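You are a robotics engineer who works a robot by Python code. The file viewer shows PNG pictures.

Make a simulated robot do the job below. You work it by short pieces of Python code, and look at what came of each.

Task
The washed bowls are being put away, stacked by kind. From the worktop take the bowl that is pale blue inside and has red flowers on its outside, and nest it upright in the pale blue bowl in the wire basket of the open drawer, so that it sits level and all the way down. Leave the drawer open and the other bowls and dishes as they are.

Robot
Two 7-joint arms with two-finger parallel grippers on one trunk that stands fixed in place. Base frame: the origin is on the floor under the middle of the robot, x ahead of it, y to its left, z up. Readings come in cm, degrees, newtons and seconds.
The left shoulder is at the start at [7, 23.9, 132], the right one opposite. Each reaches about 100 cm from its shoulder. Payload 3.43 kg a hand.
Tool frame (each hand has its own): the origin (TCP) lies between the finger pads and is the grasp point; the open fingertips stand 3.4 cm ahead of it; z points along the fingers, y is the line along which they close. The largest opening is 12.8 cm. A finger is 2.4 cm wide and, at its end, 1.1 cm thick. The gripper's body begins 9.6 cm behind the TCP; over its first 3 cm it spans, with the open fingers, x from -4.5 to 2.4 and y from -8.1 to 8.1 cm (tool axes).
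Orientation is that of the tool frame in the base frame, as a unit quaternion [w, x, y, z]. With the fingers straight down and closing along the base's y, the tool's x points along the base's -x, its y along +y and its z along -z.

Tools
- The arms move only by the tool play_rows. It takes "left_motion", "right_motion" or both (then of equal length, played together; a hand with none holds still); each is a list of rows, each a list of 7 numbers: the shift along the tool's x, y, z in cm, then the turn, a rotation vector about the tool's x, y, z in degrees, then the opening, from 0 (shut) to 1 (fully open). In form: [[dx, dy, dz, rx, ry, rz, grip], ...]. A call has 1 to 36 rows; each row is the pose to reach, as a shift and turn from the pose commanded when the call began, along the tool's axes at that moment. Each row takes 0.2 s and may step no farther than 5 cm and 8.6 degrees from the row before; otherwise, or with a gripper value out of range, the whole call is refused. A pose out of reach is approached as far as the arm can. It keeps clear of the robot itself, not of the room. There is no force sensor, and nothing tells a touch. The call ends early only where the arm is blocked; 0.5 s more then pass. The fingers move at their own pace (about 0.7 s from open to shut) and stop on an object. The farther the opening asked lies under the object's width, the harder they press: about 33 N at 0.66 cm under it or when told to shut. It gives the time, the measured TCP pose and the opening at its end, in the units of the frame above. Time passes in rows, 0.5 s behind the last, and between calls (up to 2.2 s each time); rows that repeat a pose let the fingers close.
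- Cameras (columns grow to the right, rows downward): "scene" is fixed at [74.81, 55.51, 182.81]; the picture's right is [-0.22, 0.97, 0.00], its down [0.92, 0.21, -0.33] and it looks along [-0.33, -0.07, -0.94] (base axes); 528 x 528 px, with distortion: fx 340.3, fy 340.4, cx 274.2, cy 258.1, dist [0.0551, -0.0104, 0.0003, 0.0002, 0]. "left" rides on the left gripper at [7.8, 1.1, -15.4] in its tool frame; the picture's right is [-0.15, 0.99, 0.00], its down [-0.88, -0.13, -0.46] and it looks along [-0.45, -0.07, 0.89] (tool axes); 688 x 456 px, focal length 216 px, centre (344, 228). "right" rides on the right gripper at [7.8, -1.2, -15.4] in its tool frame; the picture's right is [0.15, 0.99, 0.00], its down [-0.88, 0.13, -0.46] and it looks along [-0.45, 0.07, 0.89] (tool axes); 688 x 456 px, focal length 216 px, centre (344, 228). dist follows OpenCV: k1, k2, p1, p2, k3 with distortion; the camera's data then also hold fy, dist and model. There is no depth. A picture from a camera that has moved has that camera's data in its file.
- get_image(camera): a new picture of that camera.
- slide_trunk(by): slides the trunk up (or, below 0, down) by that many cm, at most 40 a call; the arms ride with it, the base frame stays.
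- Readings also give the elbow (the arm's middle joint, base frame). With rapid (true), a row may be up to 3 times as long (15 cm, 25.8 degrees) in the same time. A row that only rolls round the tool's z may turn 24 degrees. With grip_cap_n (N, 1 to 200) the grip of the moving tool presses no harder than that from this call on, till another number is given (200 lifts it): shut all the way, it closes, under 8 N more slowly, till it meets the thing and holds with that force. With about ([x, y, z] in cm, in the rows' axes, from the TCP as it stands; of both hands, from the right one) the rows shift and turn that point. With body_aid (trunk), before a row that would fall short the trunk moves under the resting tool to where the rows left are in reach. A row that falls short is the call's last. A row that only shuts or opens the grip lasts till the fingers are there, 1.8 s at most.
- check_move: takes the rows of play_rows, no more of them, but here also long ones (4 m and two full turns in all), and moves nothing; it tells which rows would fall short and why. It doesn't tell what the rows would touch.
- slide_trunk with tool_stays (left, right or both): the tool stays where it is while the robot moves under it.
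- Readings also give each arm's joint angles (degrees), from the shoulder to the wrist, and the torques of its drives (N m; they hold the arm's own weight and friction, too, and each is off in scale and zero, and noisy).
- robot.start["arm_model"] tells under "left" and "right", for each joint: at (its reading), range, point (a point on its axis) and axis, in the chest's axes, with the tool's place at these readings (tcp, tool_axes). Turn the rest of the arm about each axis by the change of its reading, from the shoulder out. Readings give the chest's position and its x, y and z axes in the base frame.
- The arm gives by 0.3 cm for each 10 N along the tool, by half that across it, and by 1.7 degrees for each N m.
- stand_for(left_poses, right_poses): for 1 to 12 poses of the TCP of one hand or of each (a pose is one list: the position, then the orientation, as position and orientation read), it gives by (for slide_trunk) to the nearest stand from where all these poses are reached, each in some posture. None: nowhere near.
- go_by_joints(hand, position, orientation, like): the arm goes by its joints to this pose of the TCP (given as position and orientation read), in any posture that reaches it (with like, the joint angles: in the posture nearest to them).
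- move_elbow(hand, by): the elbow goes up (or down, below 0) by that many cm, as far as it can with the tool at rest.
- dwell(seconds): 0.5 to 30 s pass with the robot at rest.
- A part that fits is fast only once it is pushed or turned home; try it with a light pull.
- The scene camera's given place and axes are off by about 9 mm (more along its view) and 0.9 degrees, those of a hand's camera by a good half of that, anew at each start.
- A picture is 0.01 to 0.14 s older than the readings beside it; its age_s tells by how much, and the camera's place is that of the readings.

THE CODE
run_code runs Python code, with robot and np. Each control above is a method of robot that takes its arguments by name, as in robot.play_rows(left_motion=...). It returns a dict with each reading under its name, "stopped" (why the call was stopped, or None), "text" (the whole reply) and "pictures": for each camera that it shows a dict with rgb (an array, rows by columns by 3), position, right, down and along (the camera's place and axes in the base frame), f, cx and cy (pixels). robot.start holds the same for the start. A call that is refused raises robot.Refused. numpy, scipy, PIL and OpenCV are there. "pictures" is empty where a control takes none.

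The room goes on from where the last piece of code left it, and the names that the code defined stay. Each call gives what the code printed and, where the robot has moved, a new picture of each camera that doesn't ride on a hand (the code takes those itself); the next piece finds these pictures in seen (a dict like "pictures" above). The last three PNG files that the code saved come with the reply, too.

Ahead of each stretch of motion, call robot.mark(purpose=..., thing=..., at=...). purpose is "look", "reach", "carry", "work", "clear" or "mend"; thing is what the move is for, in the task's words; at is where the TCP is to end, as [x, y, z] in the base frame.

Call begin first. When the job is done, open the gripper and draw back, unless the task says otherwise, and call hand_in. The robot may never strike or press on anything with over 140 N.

Request:
begin()

```text
The code runs in /workdir/runs/start0.
t: 0.0
left_position: [38.29, 51.97, 112.54]
left_orientation: [-0.001, 0.0, 1.0, -0.001]
left_opening: 12.8
left_joint angles: [17.0, 102.5, -19.1, 125.3, 98.7, -81.6, 30.7]
left_joint torques: [9.01, 17.3, 8.44, -1.74, 0.18, 0.13, -0.01]
left_elbow: [7.25, 66.02, 140.79]
right_position: [59.87, 6.58, 115.0]
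right_orientation: [-0.001, 0.0, 1.0, -0.001]
right_opening: 12.77
right_joint angles: [107.4, 5.8, -104.5, 85.4, -71.5, 79.2, -104.3]
right_joint torques: [29.94, -2.58, 9.23, -1.68, -0.61, 0.37, -0.18]
right_elbow: [48.11, -25.33, 143.96]
trunk travel left (down, up): [-80.0, 14.0]
chest position: [0.33, 0.42, 131.93]
chest axes: [[1.0, 0.0, -0.0033], [0.0, 1.0, -0.0022], [0.0033, 0.0022, 1.0]]
at 0 s; pictures: scene
```

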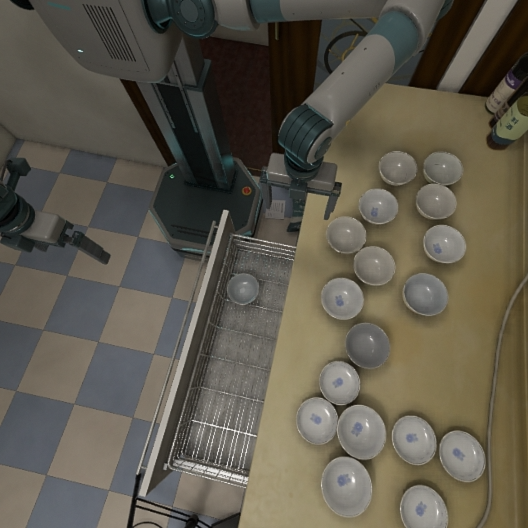

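```python
from PIL import Image
import cv2
print({k:v for k,v in robot.start.items() if k not in('pictures','text')})
P={}
for c in ['scene','left','right']:
    r=robot.get_image(camera=c)
    p=r['pictures'][c]; P[c]=p
    print(c,{k:v for k,v in p.items() if k!='rgb'})
    im=Image.fromarray(p['rgb']); im=im.resize((im.width*2,im.height*2),Image.LANCZOS); im.save(c+'.png')
```

```text
{'stopped': None, 't': 0.0, 'left_position': [38.29, 51.97, 112.54], 'left_orientation': [-0.001, 0.0, 1.0, -0.001], 'left_opening': 12.8, 'left_joint angles': [17.0, 102.5, -19.1, 125.3, 98.7, -81.6, 30.7], 'left_joint torques': [9.01, 17.3, 8.44, -1.74, 0.18, 0.13, -0.01], 'left_elbow': [7.25, 66.02, 140.79], 'right_position': [59.87, 6.58, 115.0], 'right_orientation': [-0.001, 0.0, 1.0, -0.001], 'right_opening': 12.77, 'right_joint angles': [107.4, 5.8, -104.5, 85.4, -71.5, 79.2, -104.3], 'right_joint torques': [29.94, -2.58, 9.23, -1.68, -0.61, 0.37, -0.18], 'right_elbow': [48.11, -25.33, 143.96], 'trunk travel left (down, up)': [-80.0, 14.0], 'chest position': [0.33, 0.42, 131.93], 'chest axes': [[1.0, 0.0, -0.0033], [0.0, 1.0, -0.0022], [0.0033, 0.0022, 1.0]], 'arm_model': {'left': {'at': [16.97, 102.55, -19.13, 125.25, 98.73, -81.62, 30.74], 'range': [[-66.0, 170.0], [-23.0, 147.0], [-147.0, 147.0], [2.0, 144.0], [-164.0, 164.0], [-115.0, 115.0], [-172.0, 172.0]], 'point': [[6.56, 16.04, 0.09], [6.56, 23.65, 0.11], [5.74, 36.19, 2.81], [7.07, 65.68, 9.01], [17.95, 62.98, 7.98], [37.43, 51.42, 4.71], [37.46, 51.44, -0.79]], 'axis': [[0.0, -1.0, -0.0022], [0.9555, -0.0006, 0.295], [0.0641, -0.9756, -0.2098], [-0.0409, 0.2074, -0.9774], [-0.8512, 0.505, 0.1428], [-0.5109, -0.8596, -0.0057], [-0.0055, -0.0034, 1.0]], 'slides': [False, False, False, False, False, False, False], 'tcp':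 [37.56, 51.5, -18.89], 'tool_axes': [[-1.0, -0.0003, -0.0055], [-0.0003, 1.0, 0.0034], [0.0055, 0.0034, -1.0]]}, 'right': {'at': [107.4, 5.84, -104.5, 85.45, -71.53, 79.22, -104.33], 'range': [[-66.0, 170.0], [-23.0, 147.0], [-147.0, 147.0], [2.0, 144.0], [-164.0, 164.0], [-115.0, 115.0], [-172.0, 172.0]], 'point': [[6.56, -16.62, 0.02], [6.56, -24.24, 0.0], [18.75, -25.55, 3.86], [47.74, -25.48, 12.2], [53.41, -15.81, 11.26], [59.01, 5.99, 7.09], [59.04, 6.01, 1.59]], 'axis': [[0.0, -1.0, -0.0022], [0.3022, 0.0021, -0.9533], [0.9483, -0.1025, 0.3004], [-0.2682, 0.247, 0.9311], [0.2443, 0.9524, -0.1823], [-0.9688, 0.2477, -0.0045], [0.0055, 0.0035, -1.0]], 'slides': [False, False, False, False, False, False, False], 'tcp': [59.14, 6.08, -16.51], 'tool_axes': [[-1.0, 0.0002, -0.0055], [0.0002, 1.0, 0.0035], [0.0055, 0.0035, -1.0]]}}}
scene {'position': array([ 74.81,  55.51, 182.81]), 'right': array([-0.2238,  0.9746,  0.    ]), 'down': array([ 0.9187,  0.2109, -0.3338]), 'along': array([-0.3253, -0.0747, -0.9426]), 'f': 340.3, 'cx': 274.2, 'cy': 258.1, 'fy': 340.4, 'dist': array([ 0.0551, -0.0104,  0.0003,  0.0002,  0.    ]), 'model': 'radial', 'age_s': 0.052}
left {'position': array([ 30.6 ,  53.27, 127.97]), 'right': array([ 0.1472,  0.9891, -0.0015]), 'down': array([ 0.881 , -0.1304,  0.4548]), 'along': array([ 0.4496, -0.0683, -0.8906]), 'f': 216.0, 'cx': 344.0, 'cy': 228.0, 'age_s': 0.023}
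right {'position': array([ 52.06,   5.41, 130.47]), 'right': array([-1.463e-01,  9.893e-01,  2.000e-04]), 'down': array([0.8812, 0.1301, 0.4545]), 'along': array([ 0.4496,  0.0667, -0.8908]), 'f': 216.0, 'cx': 344.0, 'cy': 228.0, 'age_s': 0.028}
at 0 s; pictures: scene.png, left.png, right.png
```

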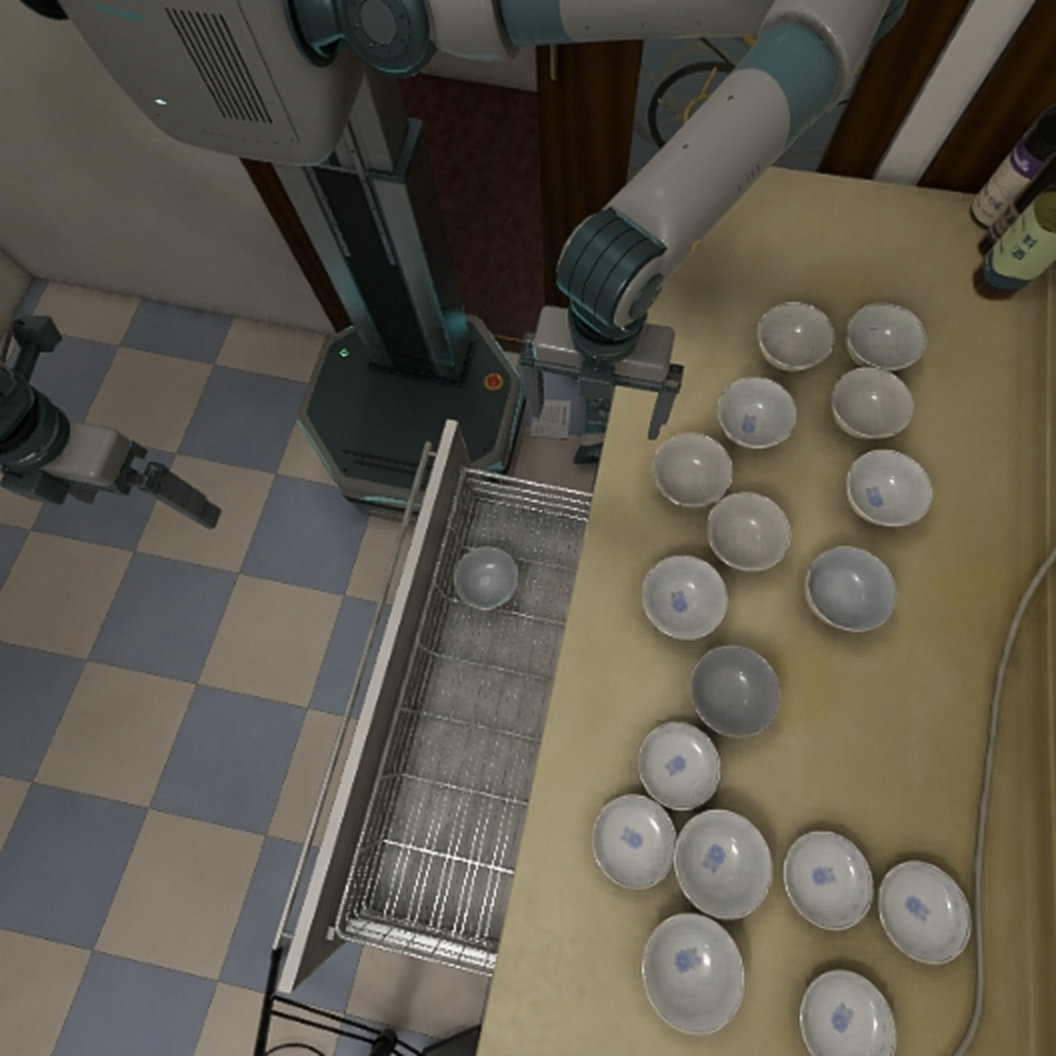

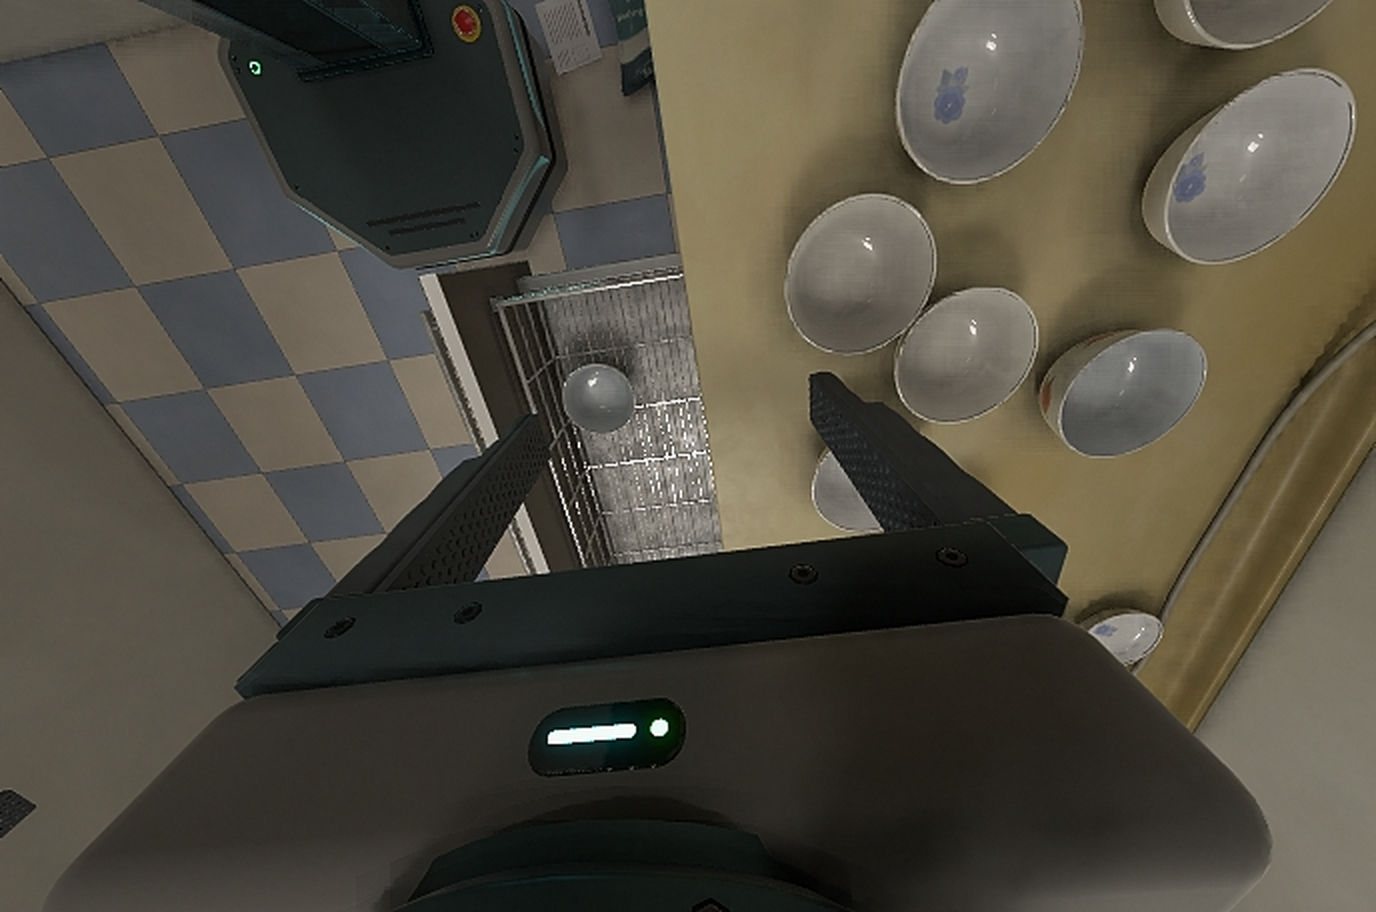

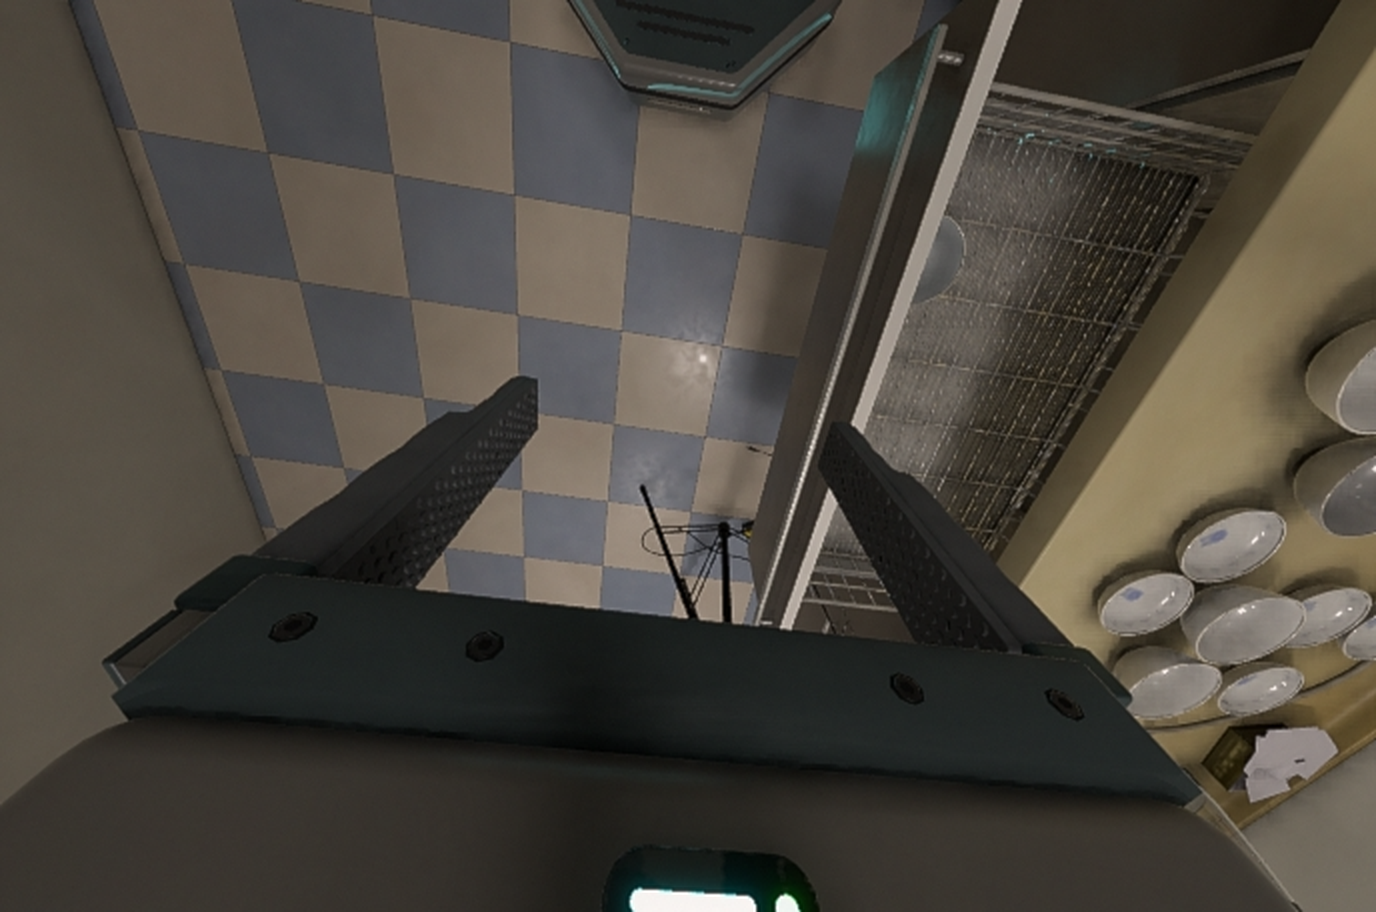

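```python
def crop(p,box,s,name,gain=1.0):
    im=Image.fromarray(np.clip(p['rgb'].astype(float)*gain,0,255).astype(np.uint8)).crop(box)
    im=im.resize((im.width*s,im.height*s),Image.BICUBIC); im.save(name)
crop(P['scene'],(310,230,470,390),6,'a.png',1.3)
crop(P['left'],(490,130,630,250),8,'b.png',1.4)
crop(P['right'],(588,140,688,290),7,'c.png',1.5)
```

```text
at 0 s; pictures: a.png, b.png, c.png
```

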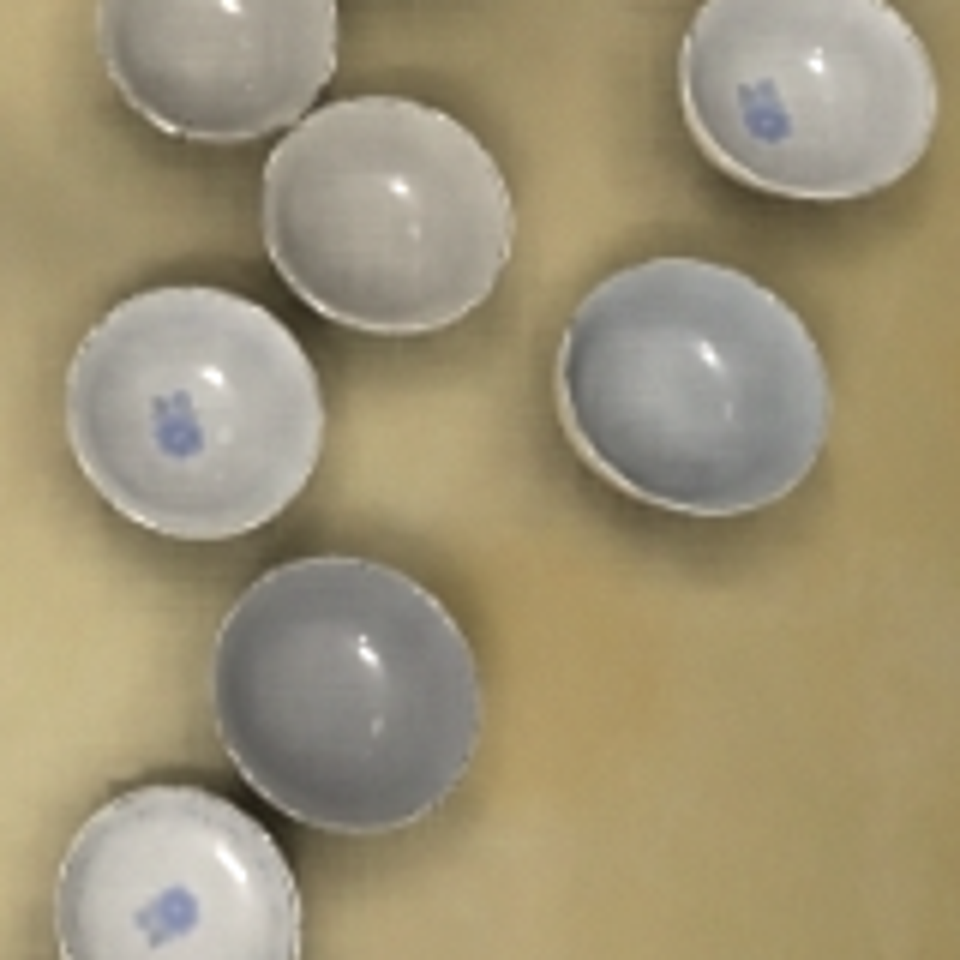

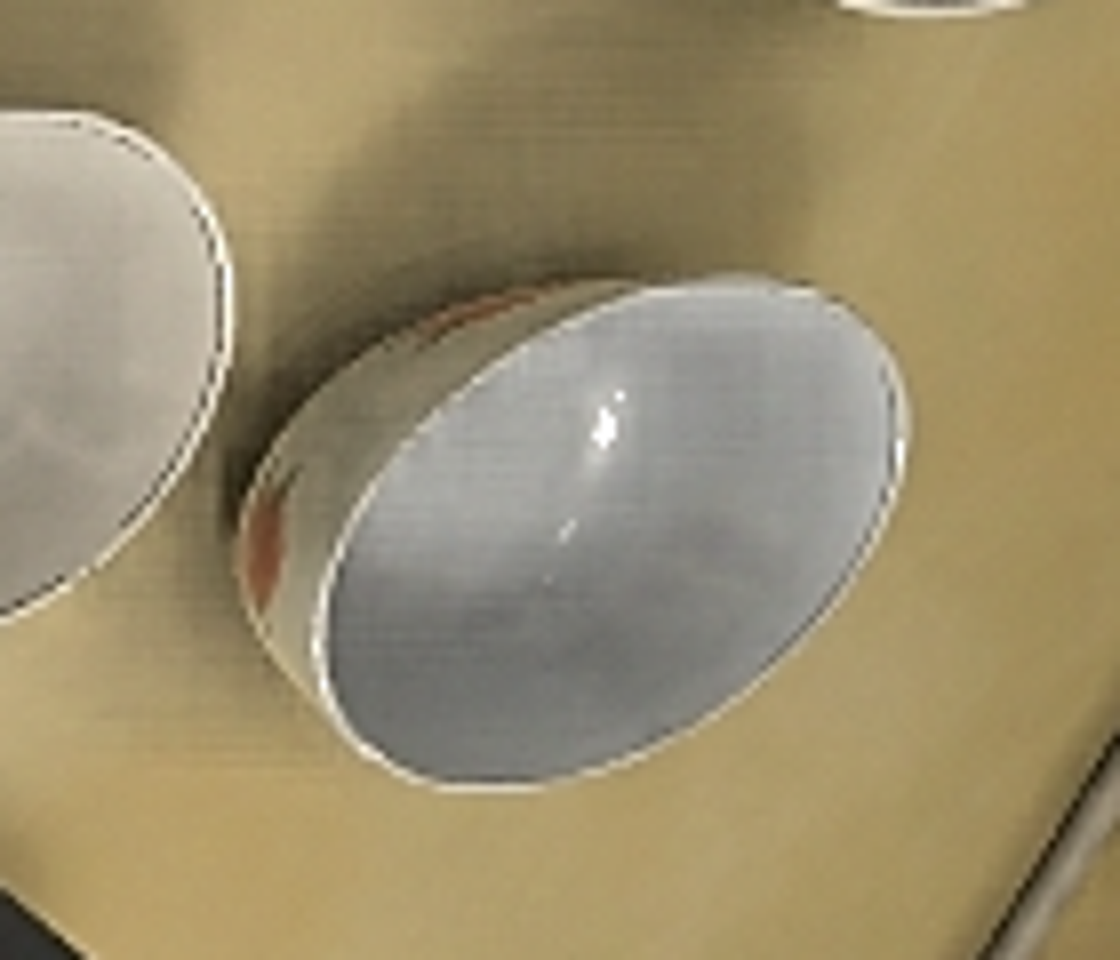

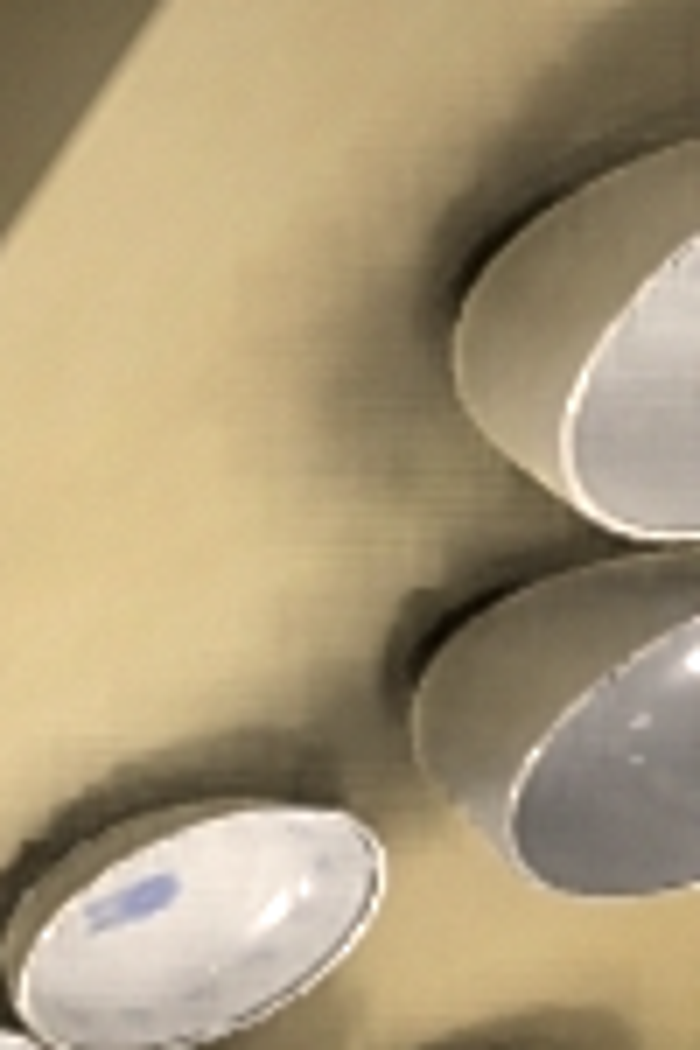

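```python
from scipy.spatial.transform import Rotation as Rot
from scipy.optimize import least_squares
from scipy.ndimage import map_coordinates
def proj(p,X):
    X=np.atleast_2d(X)-p['position']
    x=X@p['right']/(X@p['along']); y=X@p['down']/(X@p['along'])
    if 'dist' in p:
        k1,k2,p1,p2,k3=p['dist']; r2=x*x+y*y; s=1+k1*r2+k2*r2**2+k3*r2**3
        x,y=x*s+2*p1*x*y+p2*(r2+2*x*x), y*s+p1*(r2+2*y*y)+2*p2*x*y
    return np.stack([p['cx']+p['f']*x,p['cy']+p.get('fy',p['f'])*y],1)
def ray(p,uv):
    uv=np.atleast_2d(np.array(uv,float))
    K=np.array([[p['f'],0,p['cx']],[0,p.get('fy',p['f']),p['cy']],[0,0,1]])
    n=cv2.undistortPoints(uv[:,None,:],K,np.array(p.get('dist',np.zeros(5))))[:,0,:]
    d=n[:,:1]*p['right']+n[:,1:]*p['down']+p['along']
    return d/np.linalg.norm(d,axis=1,keepdims=True)
def onz(p,uv,z):
    d=ray(p,uv); return p['position']+d*((z-p['position'][2])/d[:,2])[:,None]
def tri(obs):
    A=np.zeros((3,3));b=np.zeros(3)
    for p,uv in obs:
        d=ray(p,uv)[0];M=np.eye(3)-np.outer(d,d);A+=M;b+=M@p['position']
    X=np.linalg.solve(A,b)
    return X,[np.round(proj(p,X)[0]-np.array(uv),1) for p,uv in obs]
def circ(c,r,n=72):
    a=np.linspace(0,2*np.pi,n,endpoint=False)
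    return np.array(c)+r*np.stack([np.cos(a),np.sin(a),0*a],1)
def fitc(obs,x0):
    def f(x):
        return np.concatenate([np.linalg.norm(onz(p,uv,x[2])[:,:2]-x[:2],axis=1)-x[3] for p,uv in obs])
    s=least_squares(f,x0); return s.x,np.std(s.fun)
def un(pts,box,s): return (np.array(pts,float)+0.5)/s-0.5+np.array(box[:2])
tS=un([(680,257),(760,280),(815,340),(831,405),(805,475),(715,516),(640,495),(585,445),(563,380),(580,310),(625,270)],(310,230),6)
tL=un([(740,275),(850,305),(908,420),(880,530),(780,665),(640,755),(490,792),(380,765),(316,655),(345,530),(440,408),(560,322),(650,287)],(490,130),8)
print(fitc([(P['scene'],tS),(P['left'],tL)],[60,85,95,6]))
for z in [88,90,92,94,96,98]:
    for nm,uv in(('scene',tS),('left',tL)):
        X=onz(P[nm],uv,z)
        s=least_squares(lambda x:np.linalg.norm(X[:,:2]-x[:2],axis=1)-x[2],[60,85,6]);print(z,nm,s.x.round(2),np.std(s.fun).round(3))
crop(P['scene'],(200,200,310,330),8,'a.png',1.5)
crop(P['left'],(200,120,370,290),6,'b.png',1.5)
crop(P['right'],(420,0,640,200),5,'c.png',1.8)
```

```text
(array([46.21207661, 87.91519645, 94.99096422,  5.60710402]), np.float64(1.2026712311461274))
88 scene [42.86 91.98  6.17] 0.084
88 left [50.7  93.53  6.51] 0.034
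90 scene [43.53 91.21  6.04] 0.082
90 left [49.69 91.51  6.18] 0.032
92 scene [44.2  90.44  5.91] 0.08
92 left [48.69 89.5   5.86] 0.031
94 scene [44.88 89.67  5.78] 0.079
94 left [47.68 87.49  5.53] 0.029
96 scene [45.55 88.9   5.65] 0.077
96 left [46.68 85.47  5.21] 0.027
98 scene [46.23 88.13  5.52] 0.075
98 left [45.67 83.46  4.88] 0.026
at 0 s; pictures: a.png, b.png, c.png
```

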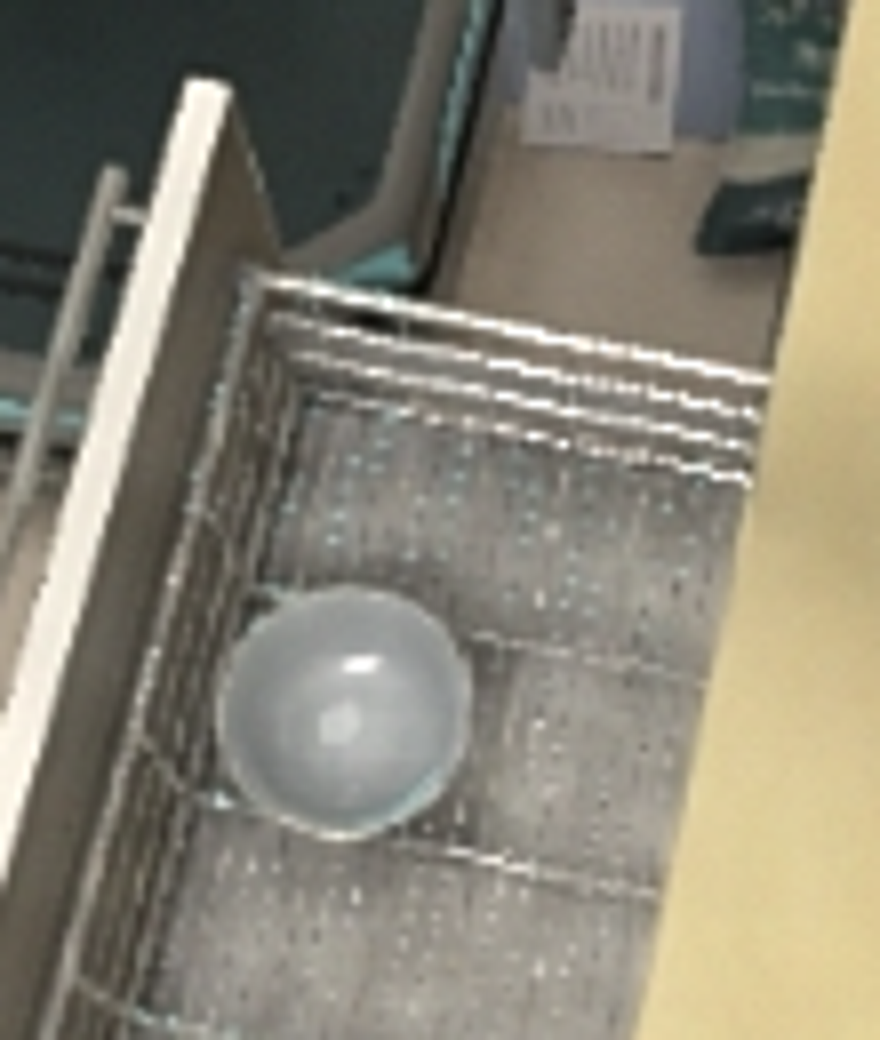

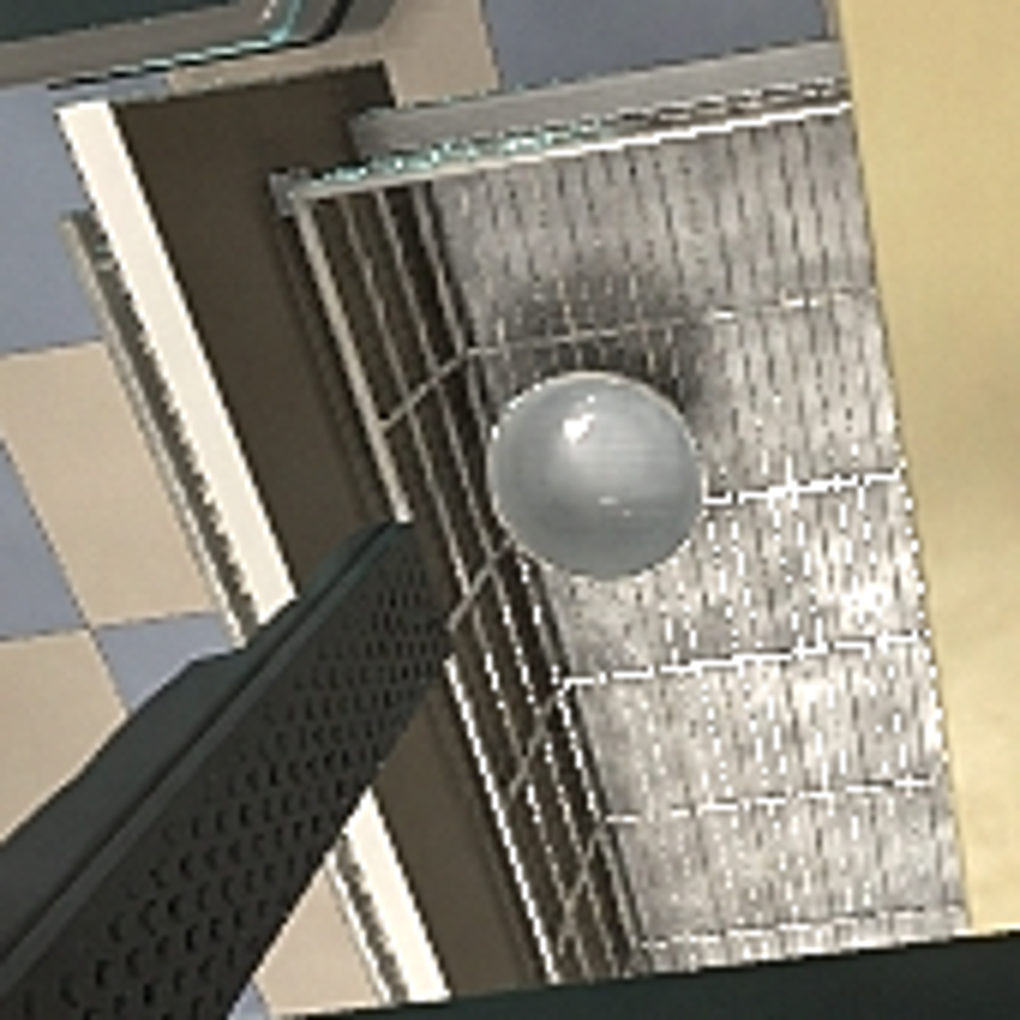

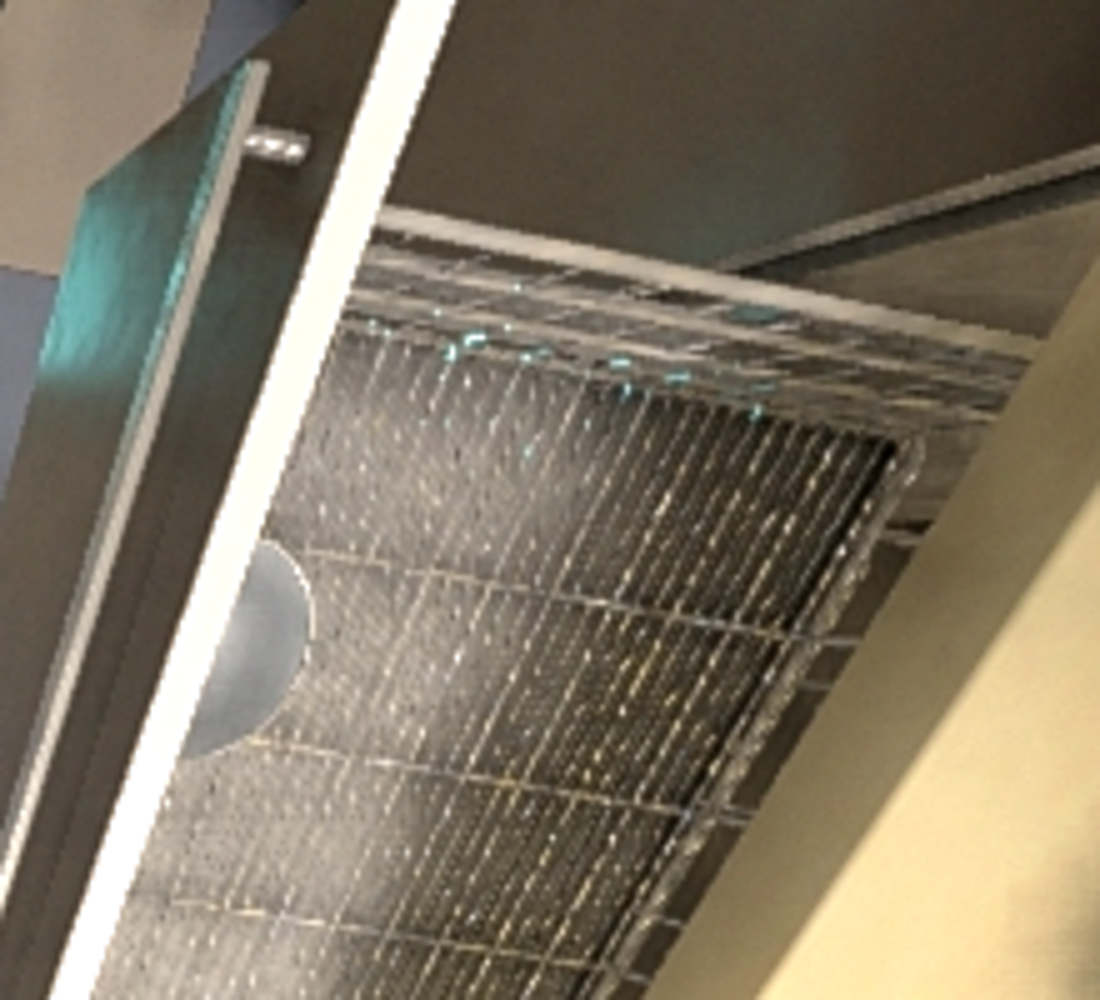

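```python
bS=un([(345,586),(420,605),(465,660),(470,720),(430,800),(345,839),(270,815),(222,745),(222,680),(270,610)],(200,200),8)
bL=un([(590,371),(660,395),(702,470),(680,545),(605,581),(530,550),(488,470),(515,402)],(200,120),6)
bR=un([(270,541),(305,580),(314,630),(290,695),(245,738),(195,758)],(420,0),5)
print(fitc([(P['scene'],bS),(P['left'],bL),(P['right'],bR)],[45,37,55,6]))
for z in [45,50,55,60]:
    for nm,uv in(('scene',bS),('left',bL),('right',bR)):
        X=onz(P[nm],uv,z)
        s=least_squares(lambda x:np.linalg.norm(X[:,:2]-x[:2],axis=1)-x[2],[45,37,6]);print(z,nm,s.x.round(2),np.std(s.fun).round(3))
print('handle',tri([(P['scene'],un([(113,168)],(200,200),8)[0]),(P['left'],un([(72,215)],(200,120),6)[0]),(P['right'],un([(257,65)],(420,0),5)[0])]))
print('front out',tri([(P['scene'],un([(188,78)],(200,200),8)[0]),(P['left'],un([(58,105)],(200,120),6)[0])]))
print('front in',tri([(P['scene'],un([(232,85)],(200,200),8)[0]),(P['left'],un([(108,101)],(200,120),6)[0])]))
print('basket',tri([(P['scene'],un([(255,278)],(200,200),8)[0]),(P['left'],un([(300,195)],(200,120),6)[0])]))
# rectified floor views
def ortho(p,z,x0,x1,y0,y1,s):
    xs=np.arange(x0,x1,1/s);ys=np.arange(y0,y1,1/s)
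    XX,YY=np.meshgrid(xs,ys,indexing='ij')
    X=np.stack([XX.ravel(),YY.ravel(),np.full(XX.size,z)],1)
    uv=proj(p,X).reshape(XX.shape+(2,)).astype(np.float32)
    return cv2.remap(p['rgb'],uv[...,0],uv[...,1],cv2.INTER_CUBIC)
ims=[ortho(P[c],0,-50,150,-80,70,3) for c in P]
Image.fromarray(np.clip(np.concatenate(ims,1)*1.5,0,255).astype(np.uint8)).save('a.png')
ims=[ortho(P[c],94,0,100,45,110,7) for c in P]
Image.fromarray(np.clip(np.concatenate(ims,1)*1.3,0,255).astype(np.uint8)).save('b.png')
```

```text
(array([49.29099613, 37.47501187, 67.98586324,  5.31061217]), np.float64(0.8099972391815107))
45 scene [43.11 34.77  6.68] 0.088
45 left [57.   30.83  7.29] 0.125
45 right [49.68 47.75  7.38] 0.047
50 scene [44.26 35.52  6.44] 0.085
50 left [55.4  32.18  6.85] 0.117
50 right [49.82 45.27  6.95] 0.044
55 scene [45.41 36.27  6.2 ] 0.082
55 left [53.81 33.53  6.41] 0.11
55 right [49.96 42.8   6.52] 0.042
60 scene [46.56 37.03  5.96] 0.079
60 left [52.22 34.89  5.97] 0.102
60 right [50.1  40.32  6.09] 0.039
handle (array([32.73818218, 24.94398008, 81.38228991]), [array([-1.8,  3.2]), array([-2.1, -3.4]), array([ 4.6, -3.3])])
front out (array([29.89597286, 29.06152346, 87.1930535 ]), [array([0.9, 1.1]), array([-2.9, -0.9])])
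front in (array([30.04768086, 30.93743134, 87.81020005]), [array([0.8, 0.9]), array([-2.5, -0.8])])
basket (array([34.06080801, 31.76904313, 78.85437352]), [array([0.5, 0.4]), array([-1.1, -0.2])])
at 0 s; pictures: a.png, b.png
```

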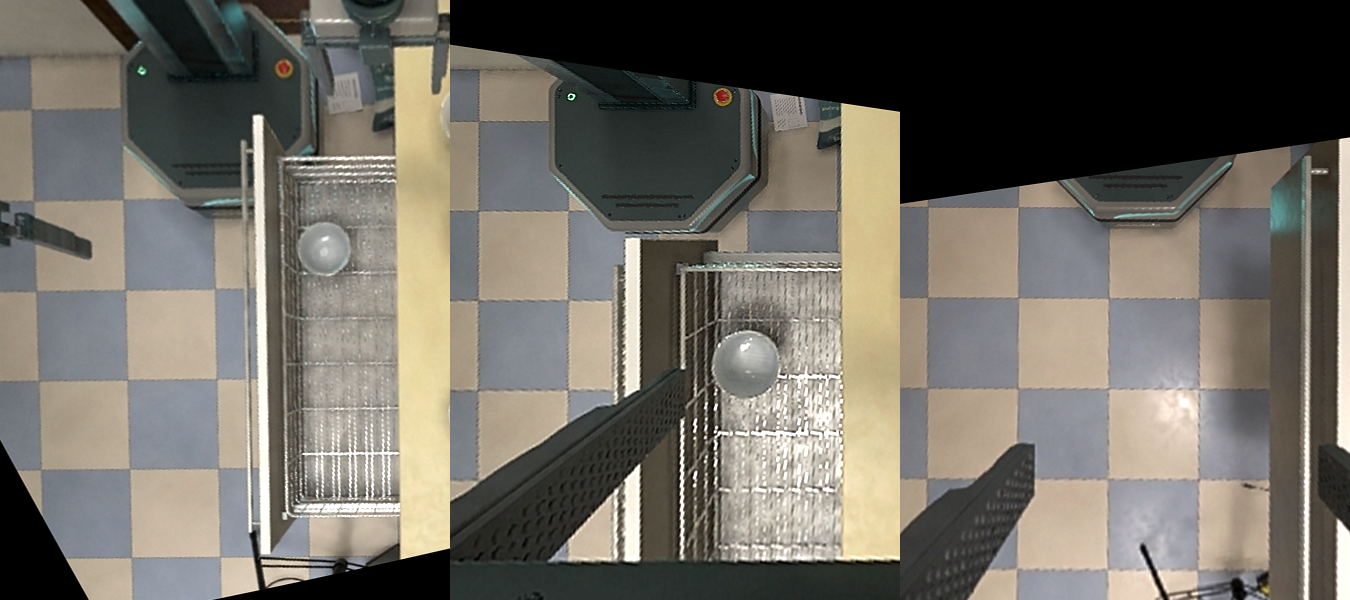

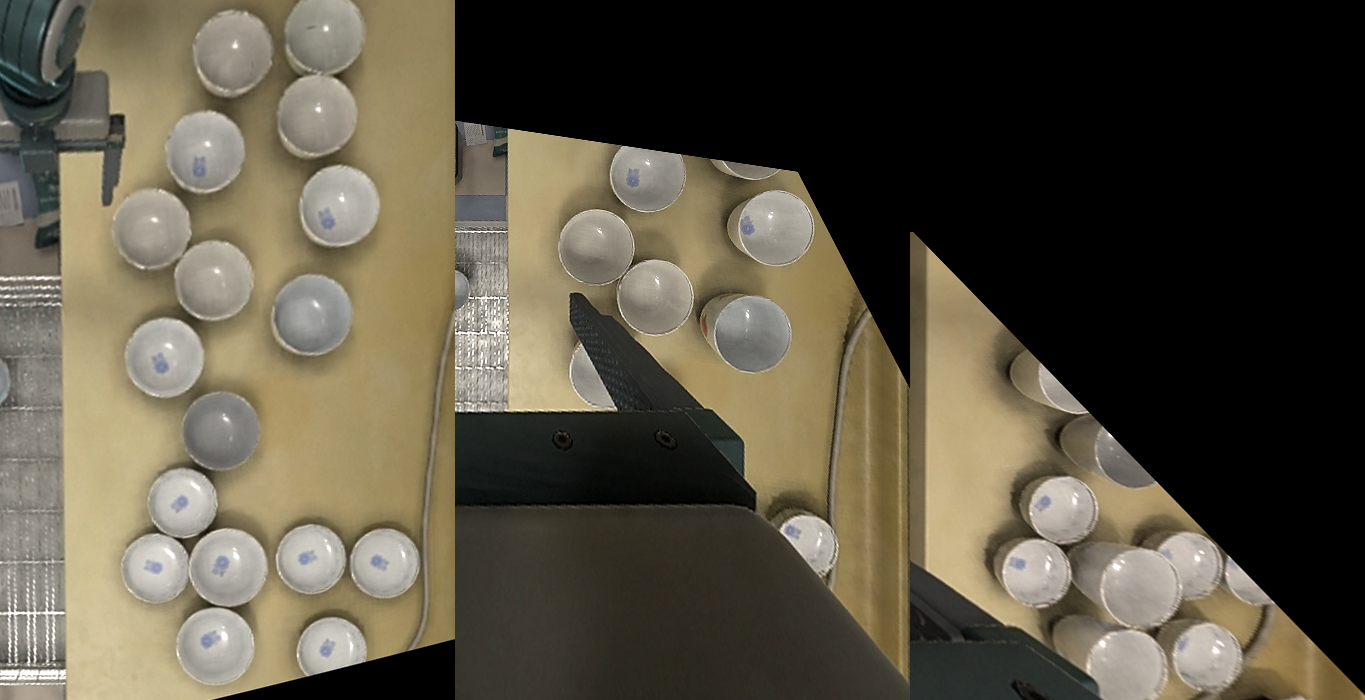

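```python
def corners(p,excl=None):
    g=cv2.cvtColor(p['rgb'],cv2.COLOR_RGB2GRAY).astype(np.float32)
    rb=(p['rgb'][...,0].astype(np.float32)-p['rgb'][...,2])/(g+10)
    out=[]
    for i in range(-2,5):
        for j in range(-3,3):
            X=np.array([19.5+30*i,-10.4+30*j,0.])
            if (X-p['position'])@p['along']<20: continue
            # template search on the floor plane
            best=None
            offs=np.array([[a,b] for a in np.linspace(.5,5,6) for b in np.linspace(.5,5,6)])
            def sc(d):
                v=[]
                for sx,sy in((1,1),(-1,-1),(1,-1),(-1,1)):
                    Q=np.c_[X[:2]+d+offs*[sx,sy],np.zeros(len(offs))]
                    uv=proj(p,Q)
                    v.append(map_coordinates(rb,[uv[:,1],uv[:,0]],order=1,cval=np.nan))
                v=np.array(v); m=v.mean(1)
                return abs(m[0]+m[1]-m[2]-m[3])/2, min(abs(m[0]-m[2]),abs(m[1]-m[3]),abs(m[0]-m[3]),abs(m[1]-m[2]))
            cand=[(sc(np.array([a,b])),a,b) for a in np.arange(-6,6.1,1) for b in np.arange(-6,6.1,1)]
            cand=[c for c in cand if np.isfinite(c[0][0])]
            if not cand: continue
            s,a,b=max(cand,key=lambda c:c[0][0])
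            if s[1]<0.25: continue
            uv=proj(p,X+[a,b,0]).astype(np.float32)
            uv2=cv2.cornerSubPix(g,uv[:,None,:].copy(),(4,4),(-1,-1),(3,50,0.001))[0,0]
            if np.linalg.norm(uv2-uv[0])<2.5: out.append((i,j,uv2.astype(float)))
    return out
C={c:corners(P[c]) for c in P}
for c in C: print(c,[(i,j,onz(P[c],uv,0)[0,:2].round(1).tolist()) for i,j,uv in C[c]])
crop(P['scene'],(250,140,360,240),9,'a.png',1.6)
crop(P['scene'],(0,180,130,290),8,'b.png',1.6)
crop(P['left'],(180,160,540,360),4,'c.png',1.8)
```

```text
scene [(-2, -1, [-46.5, -45.4])]
left []
right []
at 0 s; pictures: a.png, b.png, c.png
```

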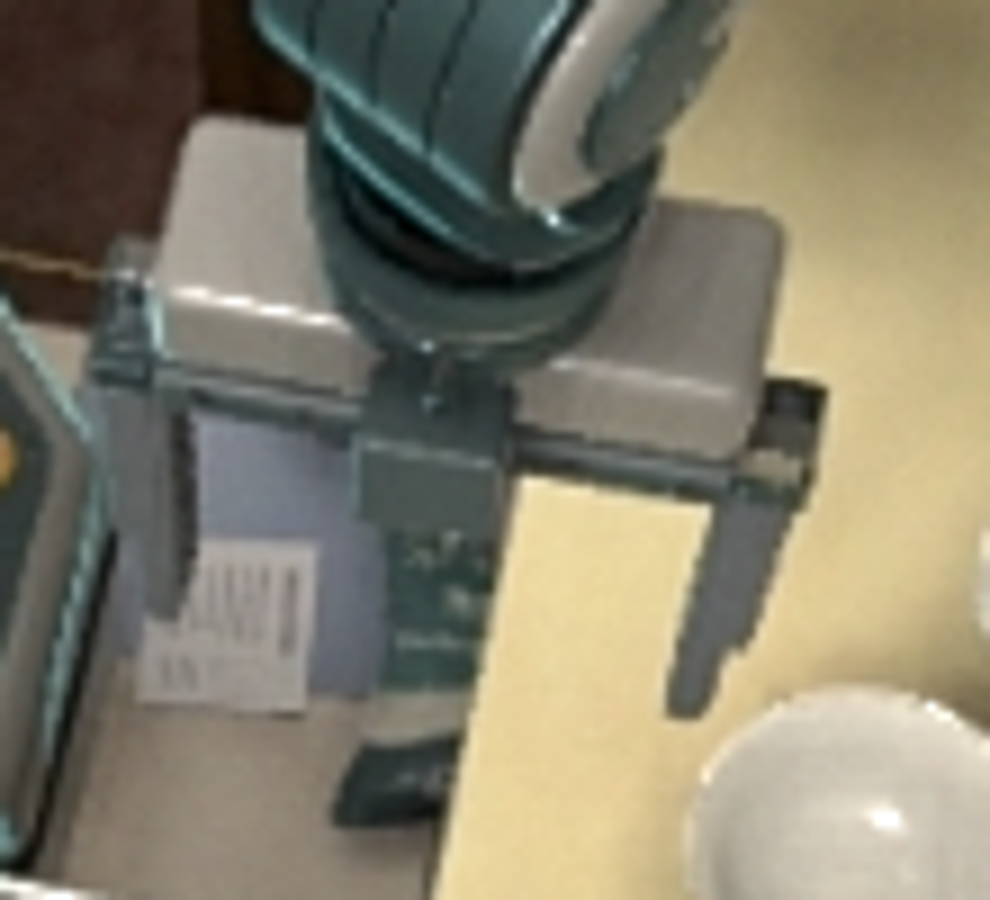

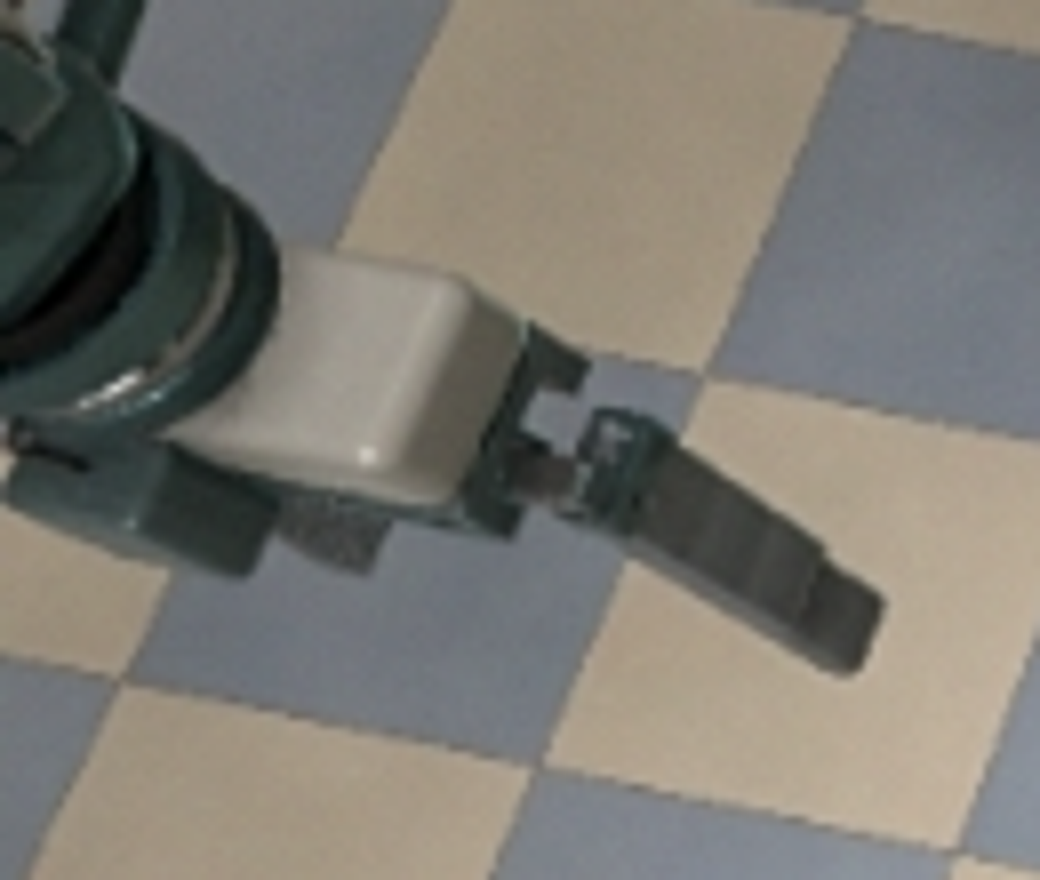

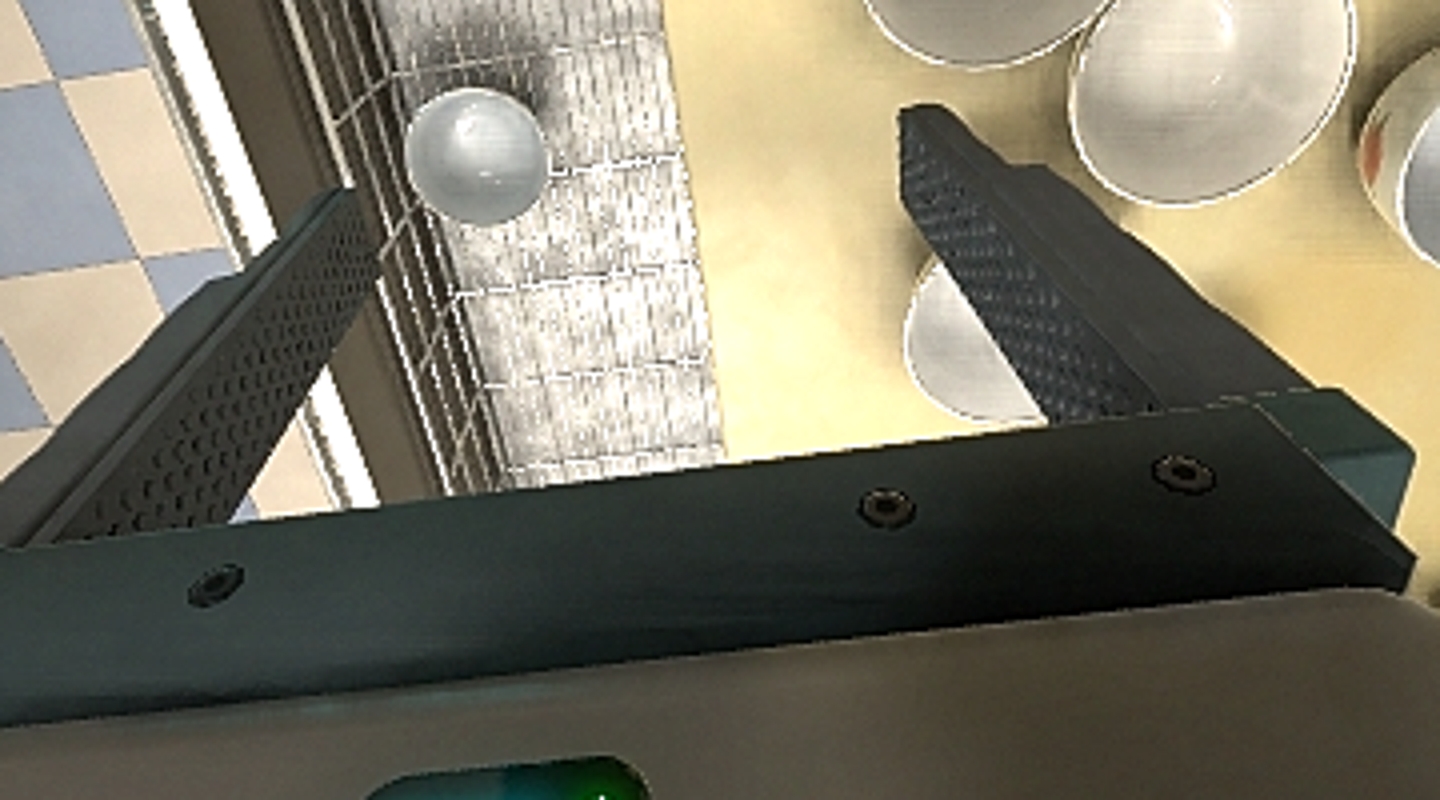

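```python
def corners(p,dbg=False):
    g=cv2.cvtColor(p['rgb'],cv2.COLOR_RGB2GRAY).astype(np.float32)
    rb=(p['rgb'][...,0].astype(np.float32)-p['rgb'][...,2].astype(np.float32))/(g+10)
    rbs=cv2.GaussianBlur(rb,(0,0),1.0)
    offs=np.array([[a,b] for a in np.linspace(.3,6,8) for b in np.linspace(.3,6,8)])
    out=[]
    for i in range(-2,5):
        for j in range(-3,3):
            X=np.array([19.5+30*i,-10.4+30*j,0.])
            if (X-p['position'])@p['along']<20: continue
            def sc(d):
                v=[]
                for sx,sy in((1,1),(-1,-1),(1,-1),(-1,1)):
                    Q=np.c_[X[:2]+d+offs*[sx,sy],np.zeros(len(offs))]
                    uv=proj(p,Q)
                    v.append(map_coordinates(rbs,[uv[:,1],uv[:,0]],order=1,cval=np.nan))
                v=np.array(v); m=v.mean(1)*(1 if (i+j)%2 else -1)
                return abs(m[0]+m[1]-m[2]-m[3])/2, min(abs(m[0]-m[2]),abs(m[1]-m[3]),abs(m[0]-m[3]),abs(m[1]-m[2])),v.std(1).max()
            cand=[(sc(np.array([a,b])),a,b) for a in np.arange(-6,6.1,1) for b in np.arange(-6,6.1,1)]
            cand=[c for c in cand if np.isfinite(c[0][0])]
            if not cand: continue
            s,a,b=max(cand,key=lambda c:c[0][0])
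            from scipy.optimize import minimize
            o=minimize(lambda d:-np.nan_to_num(sc(d)[0]),[a,b],method='Nelder-Mead',options=dict(xatol=.02,initial_simplex=[[a,b],[a+.5,b],[a,b+.5]]))
            s=sc(o.x)
            ok=s[1]>0.8*s[0] and s[0]>0.1 and s[2]<0.35*s[0]
            if dbg and s[1]>0.05: print(i,j,np.round(s,2),o.x.round(1),ok)
            if ok: out.append((i,j,proj(p,X+[*o.x,0])[0]))
    return out
C={}
for c in P: print(c); C[c]=corners(P[c],True)
```

```text
scene
-2 -1 [0.41 0.26 0.28] [-6.8 -5.9] False
-2 1 [0.12 0.06 0.13] [2.2 0.1] False
-2 2 [0.07 0.05 0.08] [6.3 1.4] False
-1 -3 [0.2  0.2  0.05] [-2.5  1. ] True
-1 -2 [0.2  0.2  0.05] [-3.   0.8] True
-1 1 [0.12 0.1  0.09] [ 8.3 -0.6] False
0 -2 [0.22 0.21 0.07] [-2.7  1.7] True
0 -1 [0.21 0.21 0.05] [-3.   1.4] True
1 -3 [0.21 0.18 0.07] [-2.3  3.4] True
1 -2 [0.21 0.21 0.05] [-2.6  2.5] True
1 -1 [0.22 0.21 0.05] [-2.9  2.2] True
1 0 [0.22 0.22 0.05] [-3.2  2. ] True
2 -2 [0.21 0.2  0.05] [-2.6  3.2] True
2 -1 [0.21 0.21 0.05] [-3.   2.9] True
2 0 [0.22 0.22 0.05] [-3.2  2.6] True
3 -2 [0.2  0.15 0.08] [-3.3  5.1] False
3 -1 [0.23 0.22 0.05] [-3.2  3.5] True
3 0 [0.22 0.22 0.05] [-3.5  3.1] True
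4 -1 [0.24 0.24 0.05] [-3.7  4.3] True
4 0 [0.23 0.22 0.05] [-3.9  3.7] True
4 1 [0.22 0.21 0.05] [-4.   3.3] True
left
-1 -3 [0.22 0.22 0.05] [ 0.8 -0.1] True
-1 -2 [0.22 0.22 0.05] [ 0.8 -0.1] True
0 -3 [0.22 0.21 0.05] [ 0.7 -0.2] True
0 -2 [0.22 0.22 0.05] [ 0.7 -0.2] True
0 -1 [0.18 0.12 0.06] [ 0.9 -0.6] False
0 1 [0.17 0.13 0.05] [ 0.9 -0.2] False
1 -3 [0.21 0.2  0.05] [ 0.6 -0.3] True
1 -2 [0.21 0.21 0.05] [ 0.6 -0.3] True
1 -1 [0.22 0.22 0.05] [ 0.5 -0.3] True
2 -3 [0.19 0.19 0.05] [ 0.5 -0.3] True
2 -2 [0.19 0.18 0.05] [ 0.4 -0.4] True
2 -1 [0.2  0.2  0.05] [ 0.4 -0.4] True
3 -3 [0.2  0.19 0.05] [ 0.5 -0.5] True
3 -2 [0.14 0.07 0.06] [-0.6 -0.9] False
right
0 -2 [0.07 0.07 0.11] [ 3.9 -0.1] False
0 -1 [0.24 0.24 0.05] [-0.5 -0.2] True
0 1 [0.17 0.13 0.07] [0.  0.5] False
1 -3 [0.23 0.22 0.05] [-0.5 -0.6] True
1 -2 [0.22 0.22 0.05] [-0.4 -0.5] True
1 -1 [0.23 0.23 0.05] [-0.3 -0.3] True
1 0 [0.23 0.22 0.05] [-0.2 -0.1] True
1 1 [0.21 0.21 0.05] [-0.1  0.1] True
2 -3 [0.21 0.21 0.05] [-0.3 -0.8] True
2 -2 [0.21 0.2  0.05] [-0.2 -0.6] True
2 -1 [0.21 0.21 0.05] [-0.1 -0.4] True
2 0 [0.2  0.18 0.05] [ 0.  -0.3] True
2 1 [0.15 0.12 0.04] [-0.   0.2] False
3 -3 [0.21 0.2  0.06] [-0.2 -0.9] True
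3 -2 [0.21 0.21 0.06] [-0.1 -0.8] True
3 0 [0.19 0.18 0.05] [ 0.1 -0.5] True
3 1 [0.18 0.17 0.05] [ 0.4 -0.2] True
4 -3 [0.18 0.15 0.05] [-0.3 -1.3] True
4 -1 [0.2  0.2  0.06] [ 0.2 -0.7] True
4 0 [0.17 0.15 0.05] [ 0.3 -0.7] True
4 1 [0.17 0.16 0.05] [ 0.6 -0.2] True
at 0 s; pictures: none, as the robot has not moved
```

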